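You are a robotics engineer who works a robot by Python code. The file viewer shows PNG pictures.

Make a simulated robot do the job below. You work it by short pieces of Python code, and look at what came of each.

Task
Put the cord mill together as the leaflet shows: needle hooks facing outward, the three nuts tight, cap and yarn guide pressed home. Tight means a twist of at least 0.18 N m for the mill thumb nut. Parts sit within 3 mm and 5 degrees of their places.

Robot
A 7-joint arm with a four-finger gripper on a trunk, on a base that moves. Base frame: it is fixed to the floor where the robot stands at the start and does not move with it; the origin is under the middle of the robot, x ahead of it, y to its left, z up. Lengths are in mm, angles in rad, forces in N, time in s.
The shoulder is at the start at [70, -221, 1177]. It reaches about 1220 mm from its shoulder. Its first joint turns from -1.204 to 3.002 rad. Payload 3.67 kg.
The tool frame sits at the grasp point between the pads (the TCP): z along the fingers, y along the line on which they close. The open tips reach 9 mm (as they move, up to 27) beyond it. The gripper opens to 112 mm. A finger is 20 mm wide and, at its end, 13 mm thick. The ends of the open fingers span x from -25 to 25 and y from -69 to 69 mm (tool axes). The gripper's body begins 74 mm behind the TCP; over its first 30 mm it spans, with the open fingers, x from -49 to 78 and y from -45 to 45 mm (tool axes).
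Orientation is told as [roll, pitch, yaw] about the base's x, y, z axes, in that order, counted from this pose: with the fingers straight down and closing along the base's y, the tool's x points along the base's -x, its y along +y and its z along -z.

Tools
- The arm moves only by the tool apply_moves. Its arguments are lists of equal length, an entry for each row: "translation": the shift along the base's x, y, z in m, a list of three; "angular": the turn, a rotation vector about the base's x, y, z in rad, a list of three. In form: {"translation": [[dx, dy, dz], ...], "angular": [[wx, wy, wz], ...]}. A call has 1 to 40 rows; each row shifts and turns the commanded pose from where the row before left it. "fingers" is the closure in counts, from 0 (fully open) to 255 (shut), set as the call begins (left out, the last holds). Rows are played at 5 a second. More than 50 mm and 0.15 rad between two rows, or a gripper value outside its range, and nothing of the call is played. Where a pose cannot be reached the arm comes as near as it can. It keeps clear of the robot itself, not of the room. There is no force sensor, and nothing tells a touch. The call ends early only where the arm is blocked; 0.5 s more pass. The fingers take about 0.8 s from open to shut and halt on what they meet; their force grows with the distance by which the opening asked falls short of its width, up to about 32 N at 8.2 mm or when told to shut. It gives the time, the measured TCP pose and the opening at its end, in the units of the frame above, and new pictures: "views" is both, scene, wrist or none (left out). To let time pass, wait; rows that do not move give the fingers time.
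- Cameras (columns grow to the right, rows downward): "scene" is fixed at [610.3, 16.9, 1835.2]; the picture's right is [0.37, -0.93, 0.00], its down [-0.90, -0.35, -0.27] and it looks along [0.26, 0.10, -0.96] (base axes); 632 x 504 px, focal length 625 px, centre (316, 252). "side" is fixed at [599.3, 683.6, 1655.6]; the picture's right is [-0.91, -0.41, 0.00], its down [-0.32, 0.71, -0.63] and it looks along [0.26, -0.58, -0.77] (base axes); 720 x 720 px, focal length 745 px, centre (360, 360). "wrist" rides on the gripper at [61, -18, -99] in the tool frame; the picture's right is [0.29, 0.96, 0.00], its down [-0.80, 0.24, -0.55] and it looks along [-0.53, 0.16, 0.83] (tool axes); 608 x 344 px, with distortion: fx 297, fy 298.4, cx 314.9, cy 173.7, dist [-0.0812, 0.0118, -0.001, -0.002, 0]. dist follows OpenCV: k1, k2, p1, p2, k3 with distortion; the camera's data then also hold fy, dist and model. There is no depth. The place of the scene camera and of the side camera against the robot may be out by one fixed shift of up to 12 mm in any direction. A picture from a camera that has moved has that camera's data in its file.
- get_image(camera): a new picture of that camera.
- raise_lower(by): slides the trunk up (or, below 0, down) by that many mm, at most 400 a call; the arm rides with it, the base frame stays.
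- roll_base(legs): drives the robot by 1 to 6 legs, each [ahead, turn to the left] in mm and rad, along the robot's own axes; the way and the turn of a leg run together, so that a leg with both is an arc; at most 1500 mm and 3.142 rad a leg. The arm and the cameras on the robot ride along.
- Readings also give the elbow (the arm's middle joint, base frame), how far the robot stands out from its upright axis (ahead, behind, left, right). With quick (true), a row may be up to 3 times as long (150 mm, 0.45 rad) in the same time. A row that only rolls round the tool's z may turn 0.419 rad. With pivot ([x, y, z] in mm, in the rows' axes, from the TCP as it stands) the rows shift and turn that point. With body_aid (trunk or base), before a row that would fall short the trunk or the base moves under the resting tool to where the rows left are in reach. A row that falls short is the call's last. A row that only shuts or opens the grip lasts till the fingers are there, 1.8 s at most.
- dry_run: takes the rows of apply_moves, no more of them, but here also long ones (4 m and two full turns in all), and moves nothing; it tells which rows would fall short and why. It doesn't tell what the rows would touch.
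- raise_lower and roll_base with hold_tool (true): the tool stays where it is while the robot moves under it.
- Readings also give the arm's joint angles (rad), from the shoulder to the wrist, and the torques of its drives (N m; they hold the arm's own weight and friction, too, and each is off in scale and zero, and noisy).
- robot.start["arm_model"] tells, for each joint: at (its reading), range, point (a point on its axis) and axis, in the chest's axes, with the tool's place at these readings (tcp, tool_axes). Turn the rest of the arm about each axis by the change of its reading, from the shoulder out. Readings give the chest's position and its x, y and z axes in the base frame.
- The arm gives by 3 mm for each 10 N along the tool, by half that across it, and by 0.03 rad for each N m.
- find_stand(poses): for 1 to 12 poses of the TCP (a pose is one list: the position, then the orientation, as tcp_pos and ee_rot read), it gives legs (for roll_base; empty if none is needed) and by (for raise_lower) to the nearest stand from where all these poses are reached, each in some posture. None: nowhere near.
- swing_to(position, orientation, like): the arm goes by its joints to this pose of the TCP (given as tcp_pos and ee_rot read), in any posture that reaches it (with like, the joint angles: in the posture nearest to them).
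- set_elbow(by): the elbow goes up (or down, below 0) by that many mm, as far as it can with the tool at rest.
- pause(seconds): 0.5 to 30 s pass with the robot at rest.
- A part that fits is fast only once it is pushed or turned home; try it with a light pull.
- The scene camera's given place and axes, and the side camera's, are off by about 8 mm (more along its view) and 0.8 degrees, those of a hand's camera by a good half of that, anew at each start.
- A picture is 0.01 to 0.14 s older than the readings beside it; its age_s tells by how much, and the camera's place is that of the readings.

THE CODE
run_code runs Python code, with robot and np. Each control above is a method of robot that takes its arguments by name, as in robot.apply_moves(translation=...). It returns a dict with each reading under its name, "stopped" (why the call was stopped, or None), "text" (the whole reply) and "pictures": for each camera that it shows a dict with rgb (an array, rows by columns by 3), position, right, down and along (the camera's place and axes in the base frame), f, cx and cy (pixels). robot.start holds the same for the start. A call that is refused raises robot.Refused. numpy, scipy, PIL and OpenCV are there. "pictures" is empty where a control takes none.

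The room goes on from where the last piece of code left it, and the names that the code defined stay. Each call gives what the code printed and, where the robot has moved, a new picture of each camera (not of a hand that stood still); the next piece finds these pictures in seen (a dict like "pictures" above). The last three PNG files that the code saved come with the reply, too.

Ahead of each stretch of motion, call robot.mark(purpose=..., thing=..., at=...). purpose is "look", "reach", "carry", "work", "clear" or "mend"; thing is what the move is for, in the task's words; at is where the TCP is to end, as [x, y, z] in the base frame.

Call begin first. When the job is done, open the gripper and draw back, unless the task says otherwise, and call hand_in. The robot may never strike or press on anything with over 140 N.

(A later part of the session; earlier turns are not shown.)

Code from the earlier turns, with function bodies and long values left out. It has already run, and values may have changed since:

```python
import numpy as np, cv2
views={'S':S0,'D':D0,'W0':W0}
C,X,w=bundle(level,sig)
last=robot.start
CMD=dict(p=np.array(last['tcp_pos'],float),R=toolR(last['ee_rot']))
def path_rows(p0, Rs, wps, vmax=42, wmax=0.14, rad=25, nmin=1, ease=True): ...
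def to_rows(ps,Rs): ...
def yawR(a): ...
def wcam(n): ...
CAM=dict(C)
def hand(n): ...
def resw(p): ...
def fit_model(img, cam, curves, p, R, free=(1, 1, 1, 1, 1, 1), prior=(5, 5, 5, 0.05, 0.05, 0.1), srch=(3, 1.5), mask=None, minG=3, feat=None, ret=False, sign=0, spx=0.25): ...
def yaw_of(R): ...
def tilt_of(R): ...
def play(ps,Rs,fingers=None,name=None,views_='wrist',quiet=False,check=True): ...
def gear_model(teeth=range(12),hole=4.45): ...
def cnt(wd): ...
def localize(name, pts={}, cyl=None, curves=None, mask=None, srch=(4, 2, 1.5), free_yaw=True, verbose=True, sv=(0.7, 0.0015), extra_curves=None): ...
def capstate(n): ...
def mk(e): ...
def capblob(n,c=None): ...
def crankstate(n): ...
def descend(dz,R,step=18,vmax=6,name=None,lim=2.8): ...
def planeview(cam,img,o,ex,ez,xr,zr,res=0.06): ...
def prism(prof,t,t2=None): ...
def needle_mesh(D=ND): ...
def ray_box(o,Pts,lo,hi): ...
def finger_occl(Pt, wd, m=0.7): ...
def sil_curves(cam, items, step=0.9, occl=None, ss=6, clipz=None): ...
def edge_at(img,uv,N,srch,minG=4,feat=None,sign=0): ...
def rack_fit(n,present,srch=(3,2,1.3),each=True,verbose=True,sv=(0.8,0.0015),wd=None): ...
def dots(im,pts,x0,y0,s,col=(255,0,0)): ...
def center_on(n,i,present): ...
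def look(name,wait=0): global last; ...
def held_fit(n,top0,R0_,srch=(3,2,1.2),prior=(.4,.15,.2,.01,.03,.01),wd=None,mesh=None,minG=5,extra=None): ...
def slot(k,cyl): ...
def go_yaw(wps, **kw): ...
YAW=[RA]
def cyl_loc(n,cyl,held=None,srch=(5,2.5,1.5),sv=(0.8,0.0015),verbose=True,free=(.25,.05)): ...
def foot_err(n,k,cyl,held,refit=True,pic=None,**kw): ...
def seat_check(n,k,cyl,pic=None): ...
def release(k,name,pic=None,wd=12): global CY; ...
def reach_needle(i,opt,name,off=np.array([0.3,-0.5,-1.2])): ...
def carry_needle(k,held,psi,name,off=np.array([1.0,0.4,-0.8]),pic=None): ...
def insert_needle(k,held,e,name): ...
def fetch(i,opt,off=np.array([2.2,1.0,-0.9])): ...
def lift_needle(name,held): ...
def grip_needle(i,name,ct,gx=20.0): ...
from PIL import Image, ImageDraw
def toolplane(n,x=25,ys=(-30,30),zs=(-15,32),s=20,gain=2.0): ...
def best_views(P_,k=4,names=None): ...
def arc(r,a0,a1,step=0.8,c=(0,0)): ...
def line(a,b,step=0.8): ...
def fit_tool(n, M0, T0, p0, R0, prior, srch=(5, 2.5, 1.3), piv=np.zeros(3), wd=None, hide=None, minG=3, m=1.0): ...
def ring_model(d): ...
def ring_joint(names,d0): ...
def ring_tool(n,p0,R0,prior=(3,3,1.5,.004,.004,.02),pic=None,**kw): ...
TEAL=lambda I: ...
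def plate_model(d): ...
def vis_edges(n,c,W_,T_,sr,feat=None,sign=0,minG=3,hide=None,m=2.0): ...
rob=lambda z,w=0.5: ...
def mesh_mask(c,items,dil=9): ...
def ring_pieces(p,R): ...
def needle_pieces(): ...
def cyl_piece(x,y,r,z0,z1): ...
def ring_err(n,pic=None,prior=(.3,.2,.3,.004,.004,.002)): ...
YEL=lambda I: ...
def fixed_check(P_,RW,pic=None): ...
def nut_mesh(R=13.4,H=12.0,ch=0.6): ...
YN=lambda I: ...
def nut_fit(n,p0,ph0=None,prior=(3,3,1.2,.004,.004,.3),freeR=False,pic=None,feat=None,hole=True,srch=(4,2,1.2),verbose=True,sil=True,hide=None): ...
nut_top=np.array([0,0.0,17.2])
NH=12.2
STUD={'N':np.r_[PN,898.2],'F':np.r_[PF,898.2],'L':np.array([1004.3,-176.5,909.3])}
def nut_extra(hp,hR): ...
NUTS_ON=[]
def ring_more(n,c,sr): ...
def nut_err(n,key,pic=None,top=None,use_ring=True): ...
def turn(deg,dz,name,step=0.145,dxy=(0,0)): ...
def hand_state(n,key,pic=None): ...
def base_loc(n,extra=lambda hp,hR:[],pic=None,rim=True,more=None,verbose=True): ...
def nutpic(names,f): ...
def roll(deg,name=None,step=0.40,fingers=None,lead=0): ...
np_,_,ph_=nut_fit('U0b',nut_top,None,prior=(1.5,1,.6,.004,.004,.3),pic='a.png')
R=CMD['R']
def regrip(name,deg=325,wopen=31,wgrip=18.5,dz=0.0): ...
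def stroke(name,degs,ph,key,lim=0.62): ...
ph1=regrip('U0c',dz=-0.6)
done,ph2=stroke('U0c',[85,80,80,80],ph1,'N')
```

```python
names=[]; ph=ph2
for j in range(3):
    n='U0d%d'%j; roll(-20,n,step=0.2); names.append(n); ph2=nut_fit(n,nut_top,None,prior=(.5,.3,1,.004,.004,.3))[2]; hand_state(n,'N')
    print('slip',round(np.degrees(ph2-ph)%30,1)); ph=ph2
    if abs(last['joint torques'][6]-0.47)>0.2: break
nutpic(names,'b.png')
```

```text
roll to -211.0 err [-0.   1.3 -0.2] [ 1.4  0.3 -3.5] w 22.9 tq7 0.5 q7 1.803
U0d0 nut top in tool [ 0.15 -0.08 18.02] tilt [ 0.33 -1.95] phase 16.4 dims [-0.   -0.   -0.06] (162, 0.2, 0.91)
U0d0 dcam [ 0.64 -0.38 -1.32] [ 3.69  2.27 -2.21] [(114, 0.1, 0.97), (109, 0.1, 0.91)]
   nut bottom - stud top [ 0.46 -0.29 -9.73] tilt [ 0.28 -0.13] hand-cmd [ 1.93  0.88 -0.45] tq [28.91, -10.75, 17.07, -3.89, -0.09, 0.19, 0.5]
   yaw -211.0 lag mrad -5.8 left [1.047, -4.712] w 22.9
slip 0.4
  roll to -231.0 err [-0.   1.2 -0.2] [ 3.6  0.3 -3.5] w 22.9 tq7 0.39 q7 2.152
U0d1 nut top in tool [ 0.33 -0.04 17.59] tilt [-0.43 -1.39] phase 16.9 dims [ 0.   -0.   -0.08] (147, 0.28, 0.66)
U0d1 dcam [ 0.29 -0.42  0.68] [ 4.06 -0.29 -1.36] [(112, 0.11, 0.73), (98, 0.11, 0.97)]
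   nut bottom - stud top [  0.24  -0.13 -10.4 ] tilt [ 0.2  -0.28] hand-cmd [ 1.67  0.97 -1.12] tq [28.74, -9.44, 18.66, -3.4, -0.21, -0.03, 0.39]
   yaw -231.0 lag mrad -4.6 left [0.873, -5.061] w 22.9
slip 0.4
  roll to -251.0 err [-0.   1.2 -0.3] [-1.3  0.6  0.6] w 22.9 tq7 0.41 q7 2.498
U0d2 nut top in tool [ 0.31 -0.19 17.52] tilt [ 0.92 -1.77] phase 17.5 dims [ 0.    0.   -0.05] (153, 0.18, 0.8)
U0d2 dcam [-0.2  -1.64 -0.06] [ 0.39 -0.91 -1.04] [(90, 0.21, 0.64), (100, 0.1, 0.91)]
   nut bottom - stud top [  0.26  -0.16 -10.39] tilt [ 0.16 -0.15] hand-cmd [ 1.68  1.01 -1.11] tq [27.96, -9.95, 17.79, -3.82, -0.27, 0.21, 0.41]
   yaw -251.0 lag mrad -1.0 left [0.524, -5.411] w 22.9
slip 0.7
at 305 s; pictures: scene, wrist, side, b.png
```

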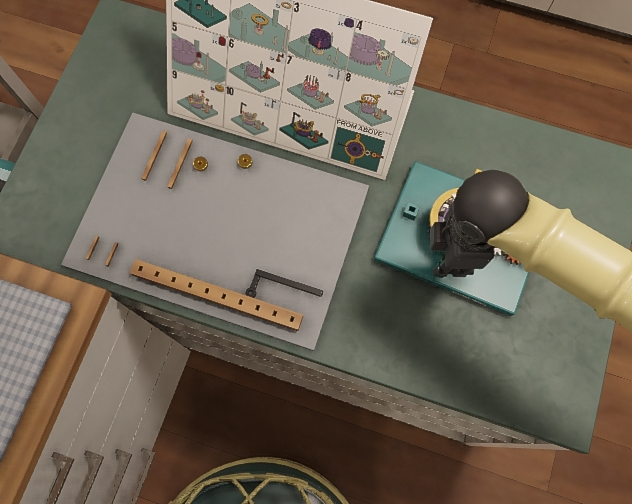

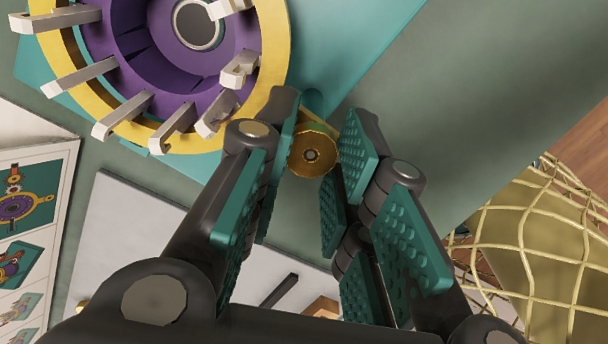

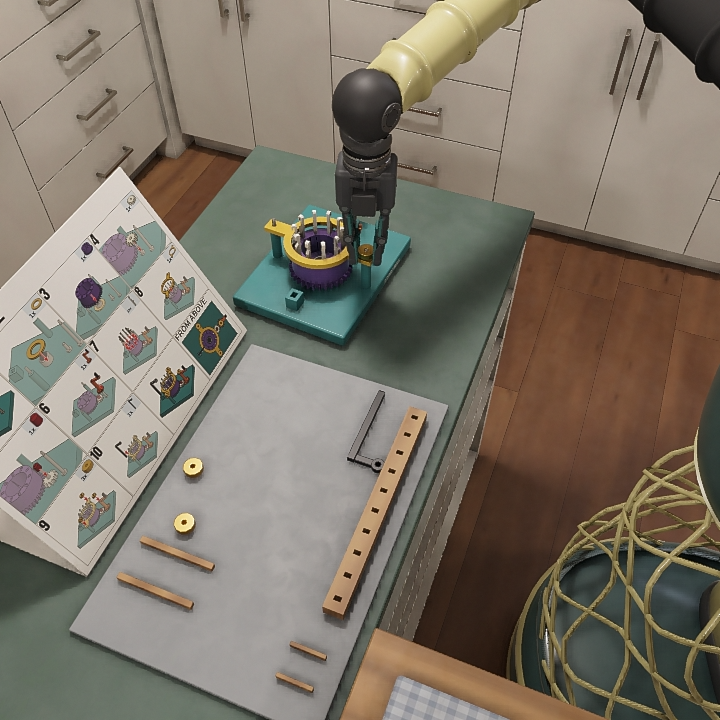

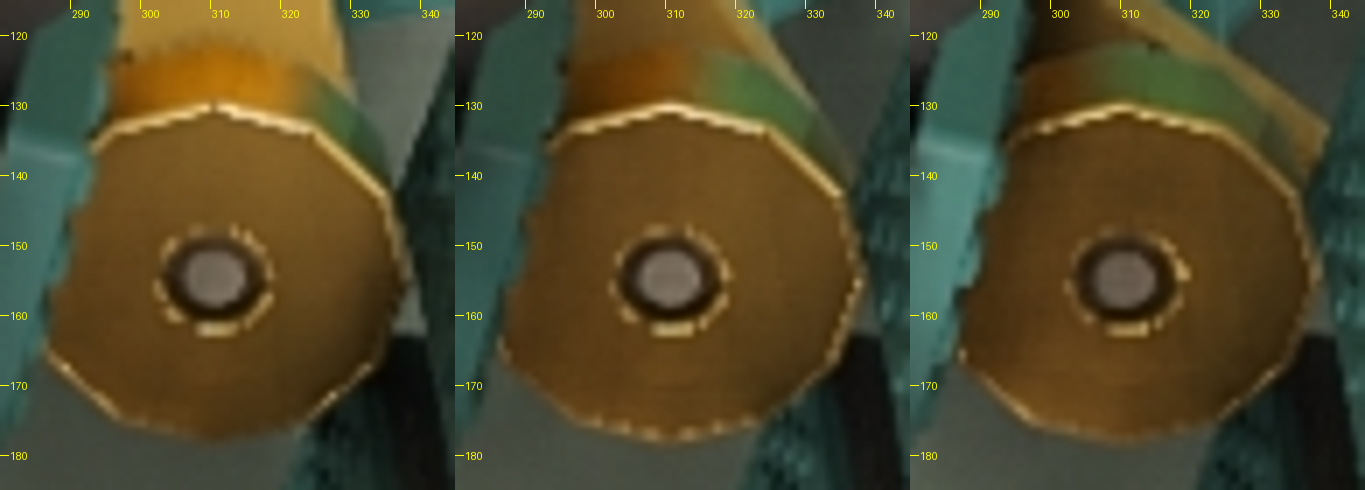

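```python
def stroke(name,degs,ph,key,lim=0.66):
    done=0; names=[]
    for j,d in enumerate(degs):
        n=name+'t%d'%j; roll(-d,n,step=0.3); done+=d; names.append(n); ph2=nut_fit(n,nut_top,None,prior=(.5,.3,1,.004,.004,.3))[2]; hand_state(n,key)
        t7=last['joint torques'][6]; sl=(np.degrees(ph2-ph)+3)%30-3; print('   slip mod 30:',round(sl,1))
        if t7>lim or t7<0.25 or sl>7: break
        ph=ph2
    nutpic(names,'b.png'); return done,ph2
ph1=regrip('U0e',deg=305,dz=-0.6); done,ph2=stroke('U0e',[80,80,80,80],ph1,'N'); print(done)
```

```text
roll to 54.0 err [ 1.2  0.9 -1.1] [2.  1.  0.5] w 30.8 tq7 0.63 q7 -2.826
U0eb nut top in tool [-0.21  0.42 17.48] tilt [ 0.98 -1.92] phase 11.6 dims [-0.    0.   -0.12] (248, 0.2, 0.73)
  err [ 0.6   1.35 -0.62] [2.  1.  0.5] mrad w 22.0
U0eg nut top in tool [ 0.46 -0.3  16.63] tilt [ 0.07 -1.6 ] phase 12.5 dims [ 0.    0.   -0.17] (171, 0.15, 0.89)
  roll to -26.0 err [ 0.5  1.6 -0.8] [ 3.6 -1.8 -5.2] w 22.0 tq7 0.6 q7 -1.424
U0et0 nut top in tool [ 0.41 -0.18 16.71] tilt [-0.46 -0.8 ] phase 12.5 dims [ 0.    0.   -0.12] (136, 0.2, 0.72)
U0et0 dcam [ 0.37 -0.7  -1.52] [-0.51 -1.28 -0.13] [(88, 0.1, 0.99), (11, 0.22, 1.0)]
   nut bottom - stud top [ -0.87   0.21 -10.51] tilt [-0.1  -0.19] hand-cmd [ 0.73  1.12 -0.64] tq [27.21, -11.31, 17.15, -1.47, 0.91, -0.07, 0.6]
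   yaw -26.0 lag mrad -3.5 left [4.363, -1.571] w 22.0
   slip mod 30: 0.1
  roll to -106.0 err [ 0.8  1.7 -0.9] [-4.3  3.3 -3. ] w 22.0 tq7 0.55 q7 -0.03
U0et1 nut top in tool [ 0.43 -0.03 16.99] tilt [-0.04 -0.59] phase 13.2 dims [ 0.    0.   -0.12] (153, 0.17, 0.84)
U0et1 dcam [-1.04  0.47  0.52] [-0.76 -2.49  1.23] [(102, 0.2, 0.96), (181, 0.1, 0.98)]
   nut bottom - stud top [  0.04  -0.13 -11.4 ] tilt [0.11 0.14] hand-cmd [ 1.75  0.95 -1.52] tq [29.36, -12.76, 19.34, -2.48, 0.34, -0.24, 0.55]
   yaw -106.0 lag mrad -1.7 left [2.967, -2.967] w 22.0
   slip mod 30: 0.7
  roll to -186.0 err [ 0.5  1.5 -1. ] [ 2.9 -1.3  5.1] w 22.7 tq7 0.63 q7 1.36
U0et2 nut top in tool [ 0.29 -0.03 17.53] tilt [-0.19 -1.46] phase 27.0 dims [ 0.  -0.  -0.1] (142, 0.14, 0.93)
U0et2 dcam [-0.31 -1.05 -1.37] [ 5.22 -2.52  0.85] [(110, 0.19, 0.86), (109, 0.18, 0.9)]
   nut bottom - stud top [  0.25   0.28 -10.84] tilt [ 0.15 -0.09] hand-cmd [ 1.98  1.24 -0.96] tq [27.88, -10.57, 17.76, -3.09, 0.2, 0.29, 0.63]
   yaw -186.0 lag mrad 6.0 left [1.571, -4.363] w 22.7
   slip mod 30: 13.8
240
at 315 s; pictures: scene, wrist, side, b.png
```

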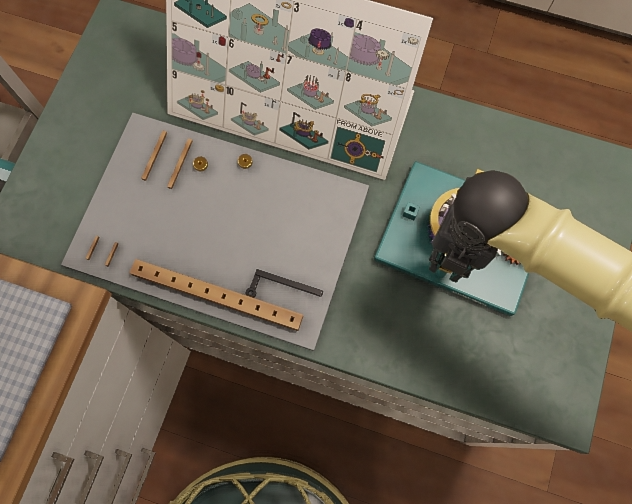

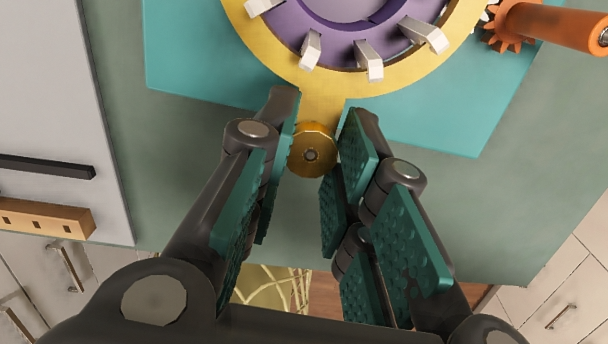

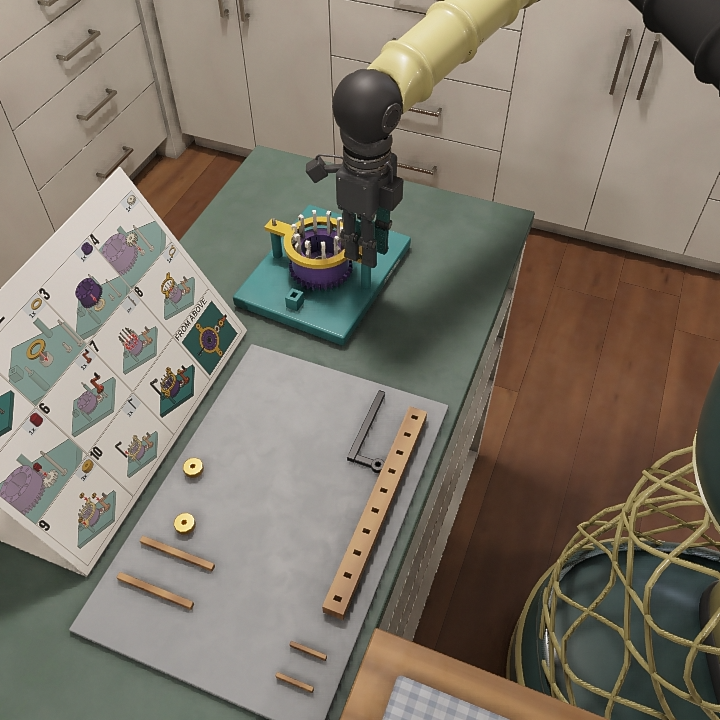

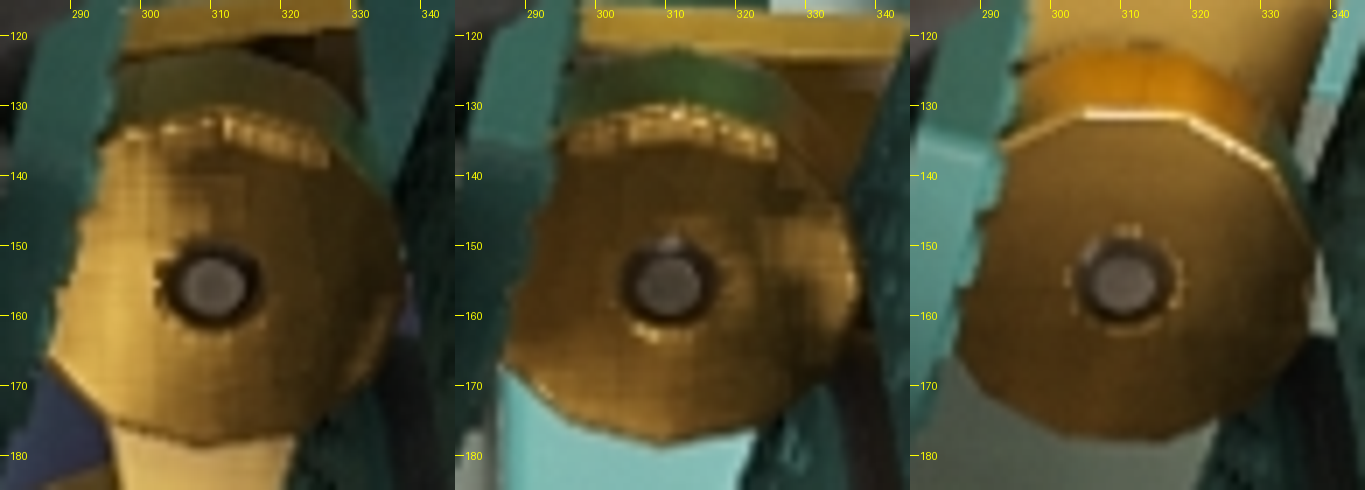

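```python
play([CMD['p']],[CMD['R']],fingers=255,name='U0f',quiet=True); print(last['joint torques']); ph=nut_fit('U0f',nut_top,None,prior=(.5,.3,1,.004,.004,.3))[2]
names=['U0f']
for j in range(2):
    n='U0f%d'%j; roll(-14,n,step=0.1); names.append(n); ph2=nut_fit(n,nut_top,None,prior=(.5,.3,1,.004,.004,.3))[2]; hand_state(n,'N')
    sl=(np.degrees(ph2-ph)+3)%30-3; print('slip',round(sl,1)); ph=ph2
    if sl>9: break
nutpic(names,'b.png')
```

```text
err [ 0.5   1.45 -1.02] [ 2.8 -2.3 -3.9] mrad w 22.7
[29.3, -11.47, 19.41, -2.61, 0.06, -0.35, 0.7]
U0f nut top in tool [ 0.32 -0.03 17.48] tilt [-0.11 -1.37] phase 28.1 dims [ 0.   0.  -0.1] (142, 0.13, 0.91)
  roll to -200.0 err [ 0.6  1.6 -1. ] [2.6 1.2 5.5] w 22.7 tq7 0.65 q7 1.602
U0f0 nut top in tool [ 0.14  0.   17.83] tilt [-0.43 -1.6 ] phase 27.6 dims [-0.  -0.  -0.1] (152, 0.18, 0.84)
U0f0 dcam [ 0.02 -0.29 -0.96] [ 2.86 -3.97  0.17] [(129, 0.1, 0.86), (108, 0.2, 0.88)]
   nut bottom - stud top [  0.34   0.47 -10.79] tilt [0.03 0.07] hand-cmd [ 2.01  1.51 -0.92] tq [30.14, -11.32, 19.07, -3.89, -0.03, 0.03, 0.65]
   yaw -200.0 lag mrad 6.4 left [1.396, -4.538] w 22.7
slip -0.5
  roll to -214.0 err [ 0.6  1.6 -1. ] [ 2.5 -1.7  7.8] w 22.7 tq7 0.73 q7 1.845
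U0f1 nut top in tool [ 0.11 -0.04 17.93] tilt [-0.02 -0.95] phase 25.2 dims [-0.   -0.   -0.11] (152, 0.23, 0.85)
U0f1 dcam [-0.49  1.45 -0.11] [ 1.56 -3.77  0.21] [(110, 0.1, 0.95), (106, 0.1, 0.98)]
   nut bottom - stud top [  0.37   0.31 -10.76] tilt [0.13 0.05] hand-cmd [ 2.09  1.34 -0.88] tq [29.0, -11.87, 18.16, -1.97, 0.7, -0.35, 0.73]
   yaw -214.0 lag mrad 11.3 left [1.047, -4.712] w 22.7
slip -2.4
at 318 s; pictures: scene, wrist, side, b.png
```

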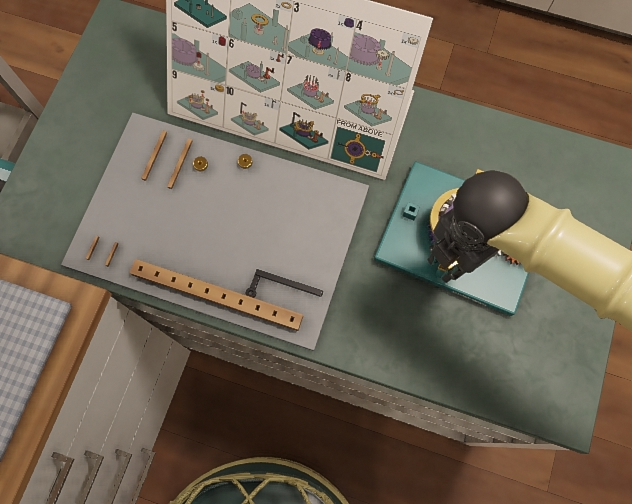

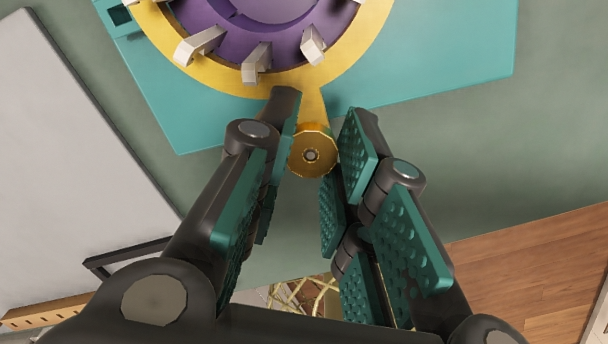

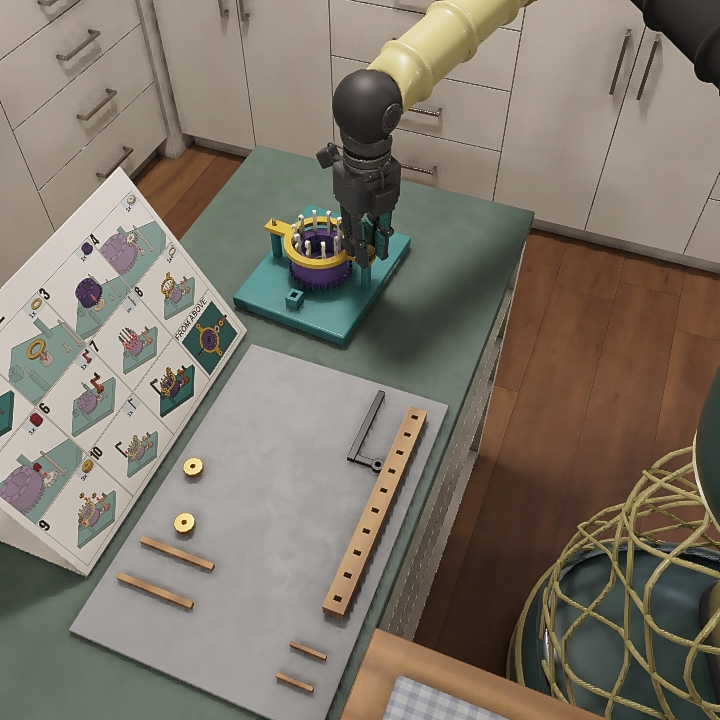

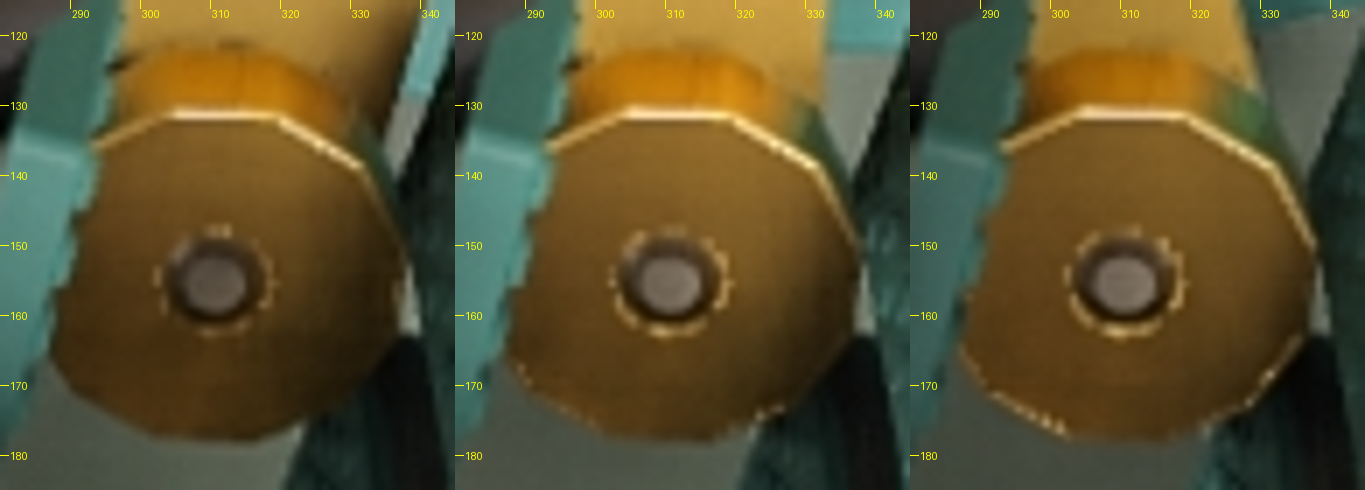

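```python
names=[]
for j in range(2,5):
    n='U0f%d'%j; roll(-14,n,step=0.1); names.append(n); ph2=nut_fit(n,nut_top,ph,prior=(.5,.3,1,.004,.004,.3))[2]; ph3=nut_fit(n,nut_top,None,prior=(.5,.3,1,.004,.004,.3),verbose=False)[2]; hand_state(n,'N')
    sl=(np.degrees(ph3-ph)+4)%30-4; print('slip',round(sl,1)); ph=ph3
    if sl>7 or last['joint torques'][6]>0.83: break
nutpic(names,'b.png')
```

```text
roll to -228.0 err [ 0.6  1.6 -1. ] [ 0.6 -2.2  8.2] w 22.7 tq7 0.74 q7 2.089
U0f2 nut top in tool [ 0.16 -0.06 17.69] tilt [-0.17 -1.1 ] phase 24.9 dims [ 0.   -0.   -0.06] (126, 0.18, 0.79)
U0f2 dcam [-1.52  0.38 -0.59] [ 0.55 -2.18 -0.81] [(109, 0.2, 0.83), (87, 0.1, 0.98)]
   nut bottom - stud top [  0.16   0.5  -11.3 ] tilt [ 0.06 -0.03] hand-cmd [ 1.85  1.49 -1.42] tq [30.0, -12.11, 19.78, -3.0, 0.21, -0.76, 0.74]
   yaw -228.0 lag mrad 8.7 left [0.873, -5.061] w 22.7
slip 2.6
  roll to -242.0 err [ 0.6  1.7 -1. ] [ 1.9 -3.5  9.5] w 22.7 tq7 0.79 q7 2.335
U0f3 nut top in tool [ 0.4  -0.09 17.18] tilt [-0.02 -1.3 ] phase 0.4 dims [ 0.    0.   -0.08] (129, 0.19, 0.81)
U0f3 dcam [-0.55 -0.32  0.74] [ 2.05 -2.06 -0.95] [(101, 0.29, 0.93), (106, 0.11, 0.92)]
   nut bottom - stud top [  0.17   0.27 -11.08] tilt [ 0.04 -0.06] hand-cmd [ 1.84  1.24 -1.2 ] tq [29.87, -10.32, 18.39, -3.91, -0.23, 0.1, 0.79]
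   yaw -242.0 lag mrad 11.6 left [0.524, -5.236] w 22.7
slip 2.7
  roll to -256.0 err [ 0.6  1.6 -1.1] [ 3.2 -0.2 13.9] w 22.7 tq7 0.82 q7 2.574
U0f4 nut top in tool [ 0.35 -0.1  17.19] tilt [-0.39 -1.84] phase 28.2 dims [ 0.    0.   -0.06] (155, 0.2, 0.84)
U0f4 dcam [-0.15  0.96  1.16] [ 2.35 -1.09 -2.43] [(85, 0.2, 0.89), (105, 0.11, 0.93)]
   nut bottom - stud top [  0.2    0.41 -11.18] tilt [ 0.09 -0.18] hand-cmd [ 1.89  1.32 -1.3 ] tq [29.18, -10.18, 18.18, -3.01, 0.24, 0.3, 0.82]
   yaw -256.0 lag mrad 13.3 left [0.349, -5.585] w 22.7
slip -2.3
at 321 s; pictures: scene, wrist, side, b.png
```

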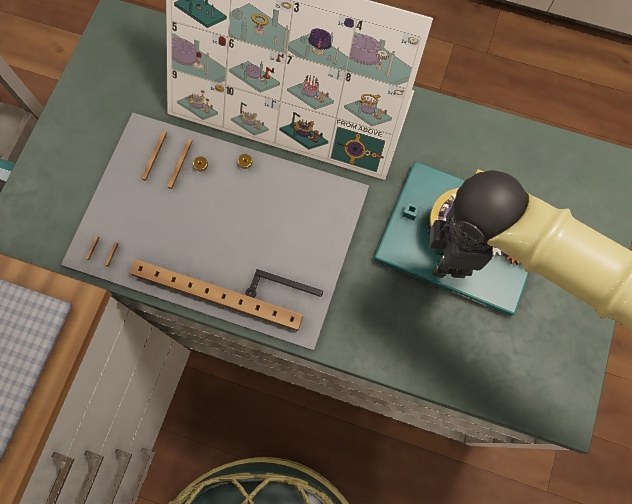

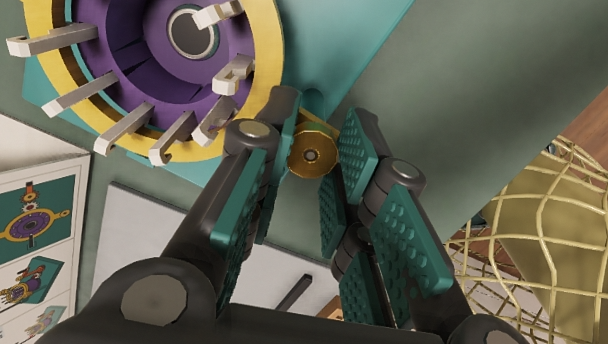

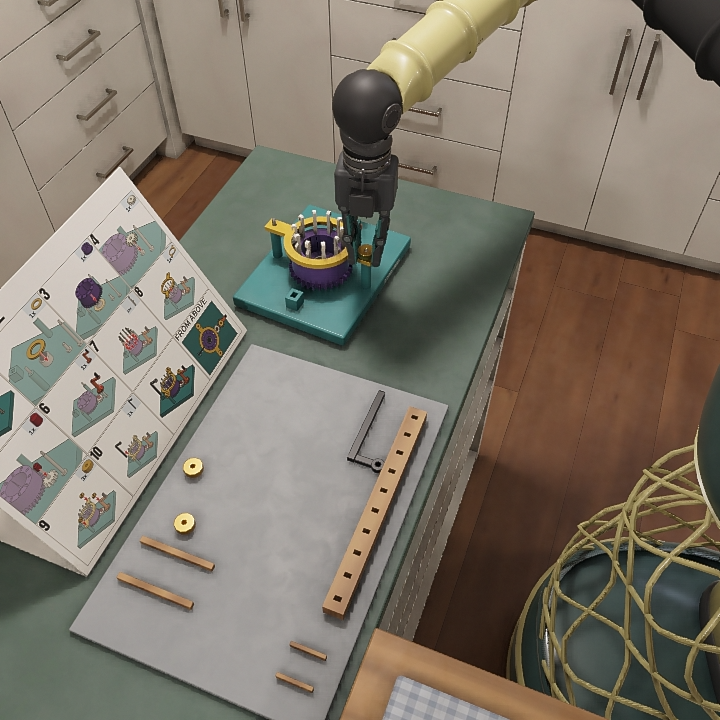

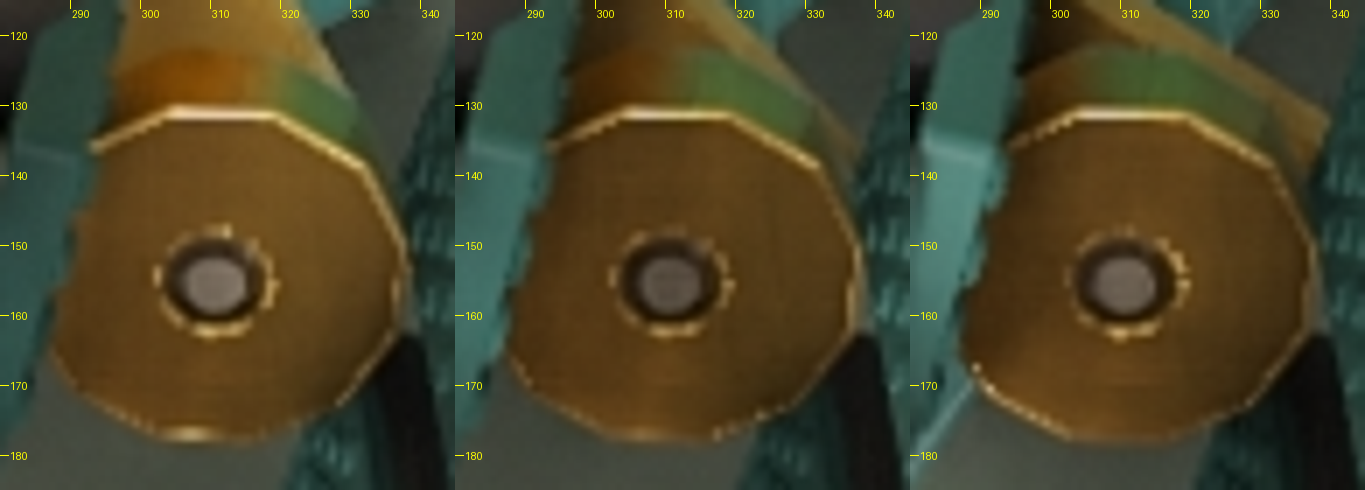

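```python
def nut_release(name,up=38):
    robot.mark(purpose='clear',thing='thumb nut',at=(CMD['p']+[0,0,up]).tolist())
    play([CMD['p']],[CMD['R']],fingers=cnt(31),name=name,quiet=True); print('   idle tq7',last['joint torques'][6])
def nut_reach(key,name,psi,up=45):
    ptc=np.r_[X[key][:2],818.7+18.2]; off=np.array([0.8,0.5,-0.5]); p0=CMD['p'].copy(); y0=YAW[0]
    go_yaw([(p0+[0,0,up],y0)],quiet=True,vmax=22) if False else None
    robot.mark(purpose='reach',thing='thumb nut',at=ptc.tolist())
    d=(ptc-p0)*[1,1,0]; d/=np.linalg.norm(d)
    ps,Rs=path_rows(CMD['p'],CMD['R'],[(p0+[0,0,up+12],yawR(y0)),((p0+ptc)/2*[1,1,0]+[0,0,p0[2]+up+14],yawR((y0+psi)/2)),(ptc-25*d+[0,0,85]-off,yawR(psi-0.06*np.sign(psi-y0))),(ptc+[0,0,36]-off,yawR(psi)),(ptc+[0,0,1.5]-off,yawR(psi))],rad=20)
    play(ps,Rs,name=name,quiet=True,fingers=cnt(35)); YAW[0]=psi
    CAM[name]=wcam(name); hp,hR=hand(name); p0=hR.T@(X[key]-hp); print('   by readings',p0,X[key][2]-last['tcp_pos'][2])
    return nut_fit(name,p0,prior=(3,3,.8,.004,.004,.3),pic='a.png')
nut_release('U0r'); NUTS_ON.append('N')
np_,_,nph=nut_reach('nut2','U1a',np.radians(-100))
```

```text
err [0.5  0.75 1.18] [ 1.4 -1.7 -8.1] mrad w 30.8
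   idle tq7 0.51
  err [0.27 1.56 0.8 ] [-2.4  3.5  2.3] mrad w 34.7
   by readings [-1.13 -0.45 19.49] -20.96513964333178
U1a nut top in tool [-2.4  -0.2  21.84] tilt [0.37 1.47] phase 24.6 dims [-0.   -0.    0.13] (235, 0.27, 0.71)
at 327 s; pictures: scene, wrist, side, a.png
```

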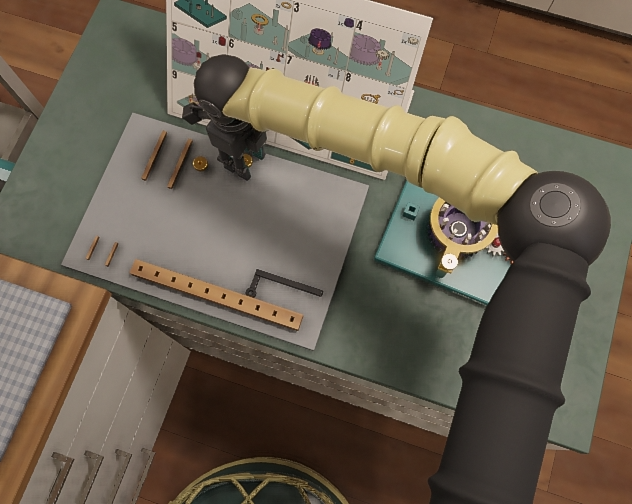

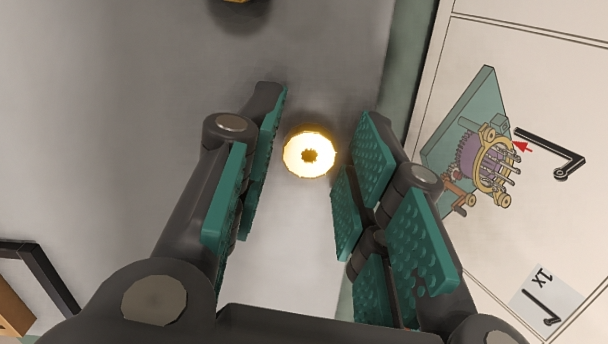

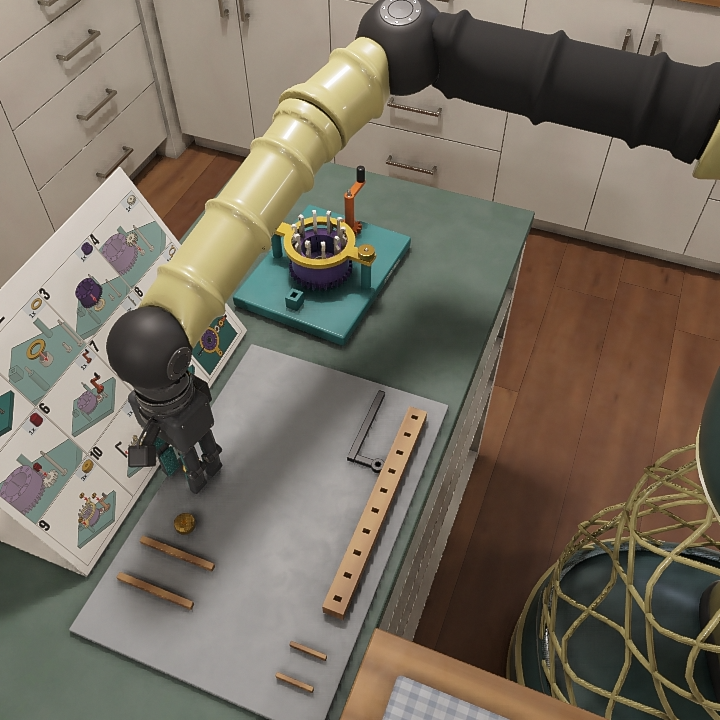

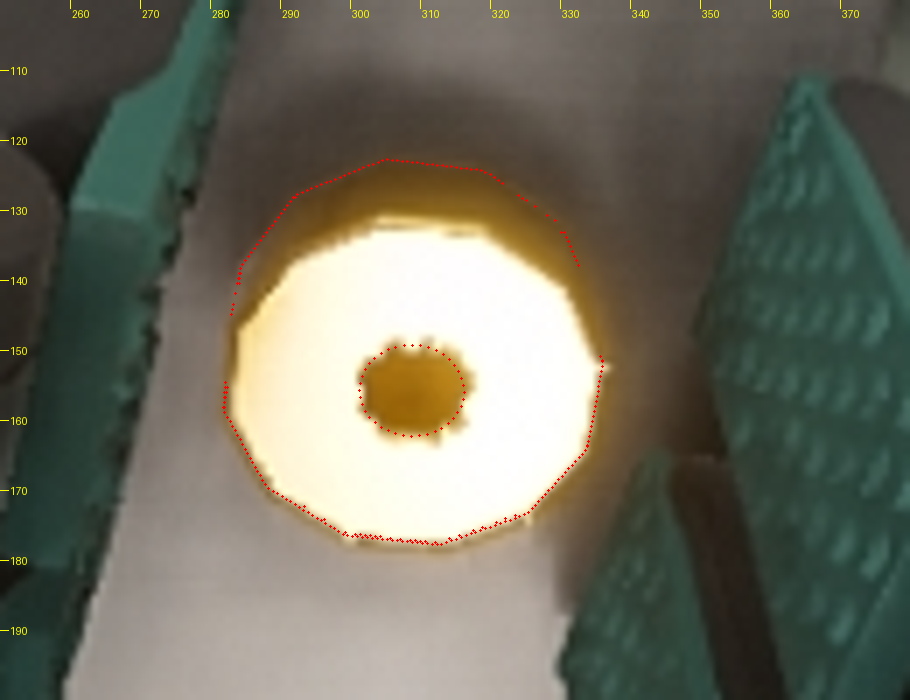

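```python
Image.fromarray(views['U1a']['rgb'][50:344,400:608]).rotate(-60,expand=True,resample=Image.BICUBIC).resize((1200,1100),Image.LANCZOS).save('c.png')
def nut_grip(name,p,ph):
    R=CMD['R']; d=R@np.array([p[0]*0.8,(p[1]-0.0)*0.8,p[2]-17.6])
    play([CMD['p']+d],[R],quiet=True)
    play([CMD['p']],[R],fingers=255,name=name,quiet=True)
    assert 21<last['grip_width']<24.5
    return nut_fit(name,np.array([0,0.0,17.3]),None,prior=(.3,.3,1.5,.004,.004,.3),pic='b.png')
np_,_,nph=nut_grip('U1g',np.array([-1.6,-0.4,20.3]),nph)
def nut_z(n,ph=None):
    # the nut is centred in x by the four fingers: its height follows from where its hole is seen
    p,_,ph=nut_fit(n,np.array([0,0.0,17.3]),ph,prior=(.05,.3,2,.003,.003,.3),verbose=False); return p,ph
print(nut_z('U0h'),nut_z('U1g'))
ph=STUD['F']+[0,0,4+NH+17.3]
for psi in(60,55,50,45):
    tr,an=to_rows(*[a[3::4]+a[-1:] for a in map(list,path_rows(CMD['p'],CMD['R'],[(CMD['p']+[0,0,120],yawR(-1.5)),(ph+[0,0,30],yawR(np.radians(psi))),(ph,yawR(np.radians(psi)))]))]); print(psi,robot.dry_run(translation=tr,angular=an)['text'][:200])
```

```text
err [0.51 0.97 0.1 ] [-2.4  3.5  2.3] mrad w 34.7
  err [ 0.71  0.97 -0.2 ] [-2.4  3.5  2.3] mrad w 22.1
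U1g nut top in tool [-0.21  0.25 17.59] tilt [-0.58  0.44] phase 24.4 dims [-0.   -0.    0.15] (153, 0.28, 0.68)
(array([ 0.03,  0.02, 16.94]), np.float64(-0.04073779271679478)) (array([-0.01,  0.15, 17.27]), np.float64(0.43316503542372814))
60 would fall short: row 6 (row 6: joint 7 at its end (1 is at the shoulder); short by 27.0 mm and 0.14 rad; another posture of the arm reaches the last pose; with body_aid the robot looks for a place fr
55 would fall short: row 6 (row 6: joint 7 at its end (1 is at the shoulder); short by 13.0 mm and 0.07 rad; another posture of the arm reaches the last pose; with body_aid the robot looks for a place fr
50 every row is in reach
45 every row is in reach
at 328 s; pictures: scene, wrist, side, c.png, b.png
```

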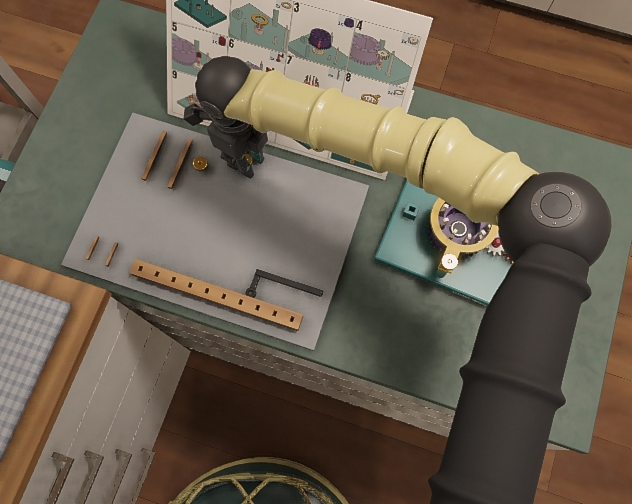

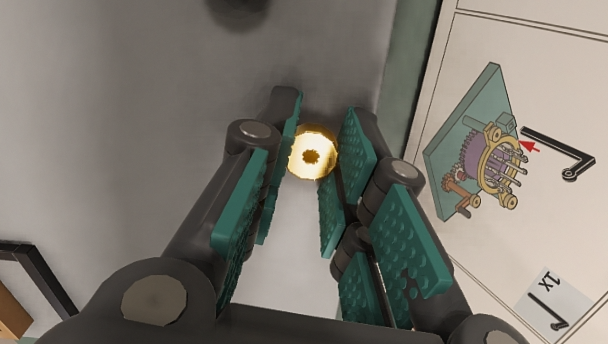

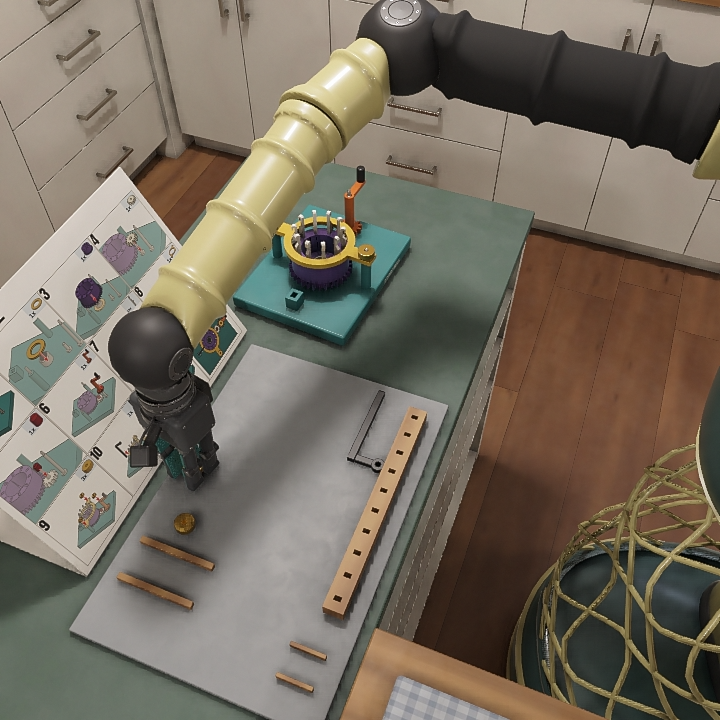

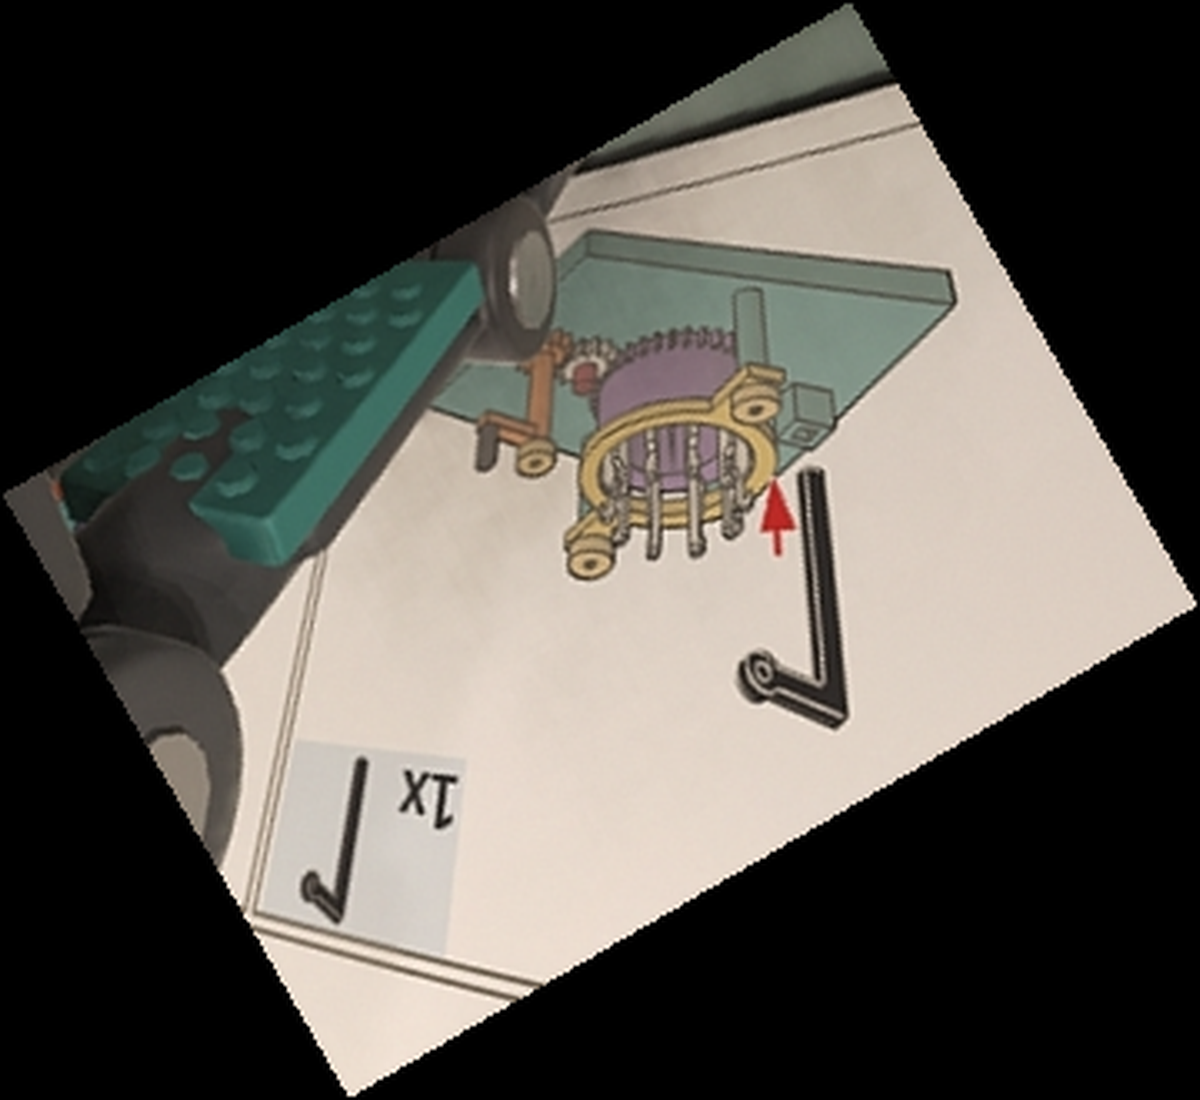

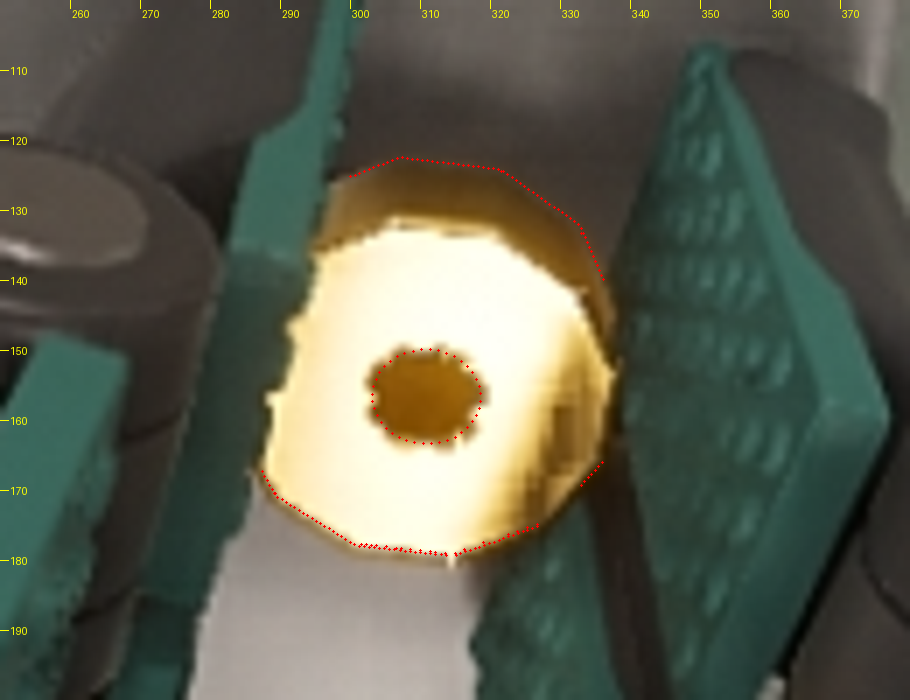

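```python
nut_top=np.array([0,0.05,17.1]); psi=np.radians(46)
ph=STUD['F']+[0,0,4+NH+nut_top[2]]; off=np.array([1.3,0.5,-1.0])
robot.mark(purpose='carry',thing='thumb nut',at=(ph-[0,0,13.5]).tolist())
go_yaw([(np.r_[CMD['p'][:2]+[-4,-18],935],YAW[0]+0.1),(ph+[-12,40,36],psi-0.12),(ph+[0,0,28]-off,psi),(ph-off,psi)],name='U1h',rad=20,quiet=True)
e=nut_err('U1h','F','a.png'); print(nut_z('U1h'),last["joints allow a turn about the tool's z of"])
```

```text
err [-0.26  1.53  1.7 ] [-3.5  0.7 -6.8] mrad w 22.1
U1h dcam [-0.    0.01  0.71] [ 2.2  -3.12  1.43] [(71, 0.18, 0.96), (123, 0.13, 0.85)]
   nut bottom - stud top [-0.35  0.72  5.6 ] tilt [0.15 0.07] hand-cmd [1.06 1.22 0.6 ] tq [38.56, -6.9, 20.22, -3.3, 0.1, -0.09, 0.58]
(array([ 0.04,  0.1 , 16.3 ]), np.float64(0.3950941871534932)) [5.934, 0.0]
at 334 s; pictures: scene, wrist, side, a.png
```

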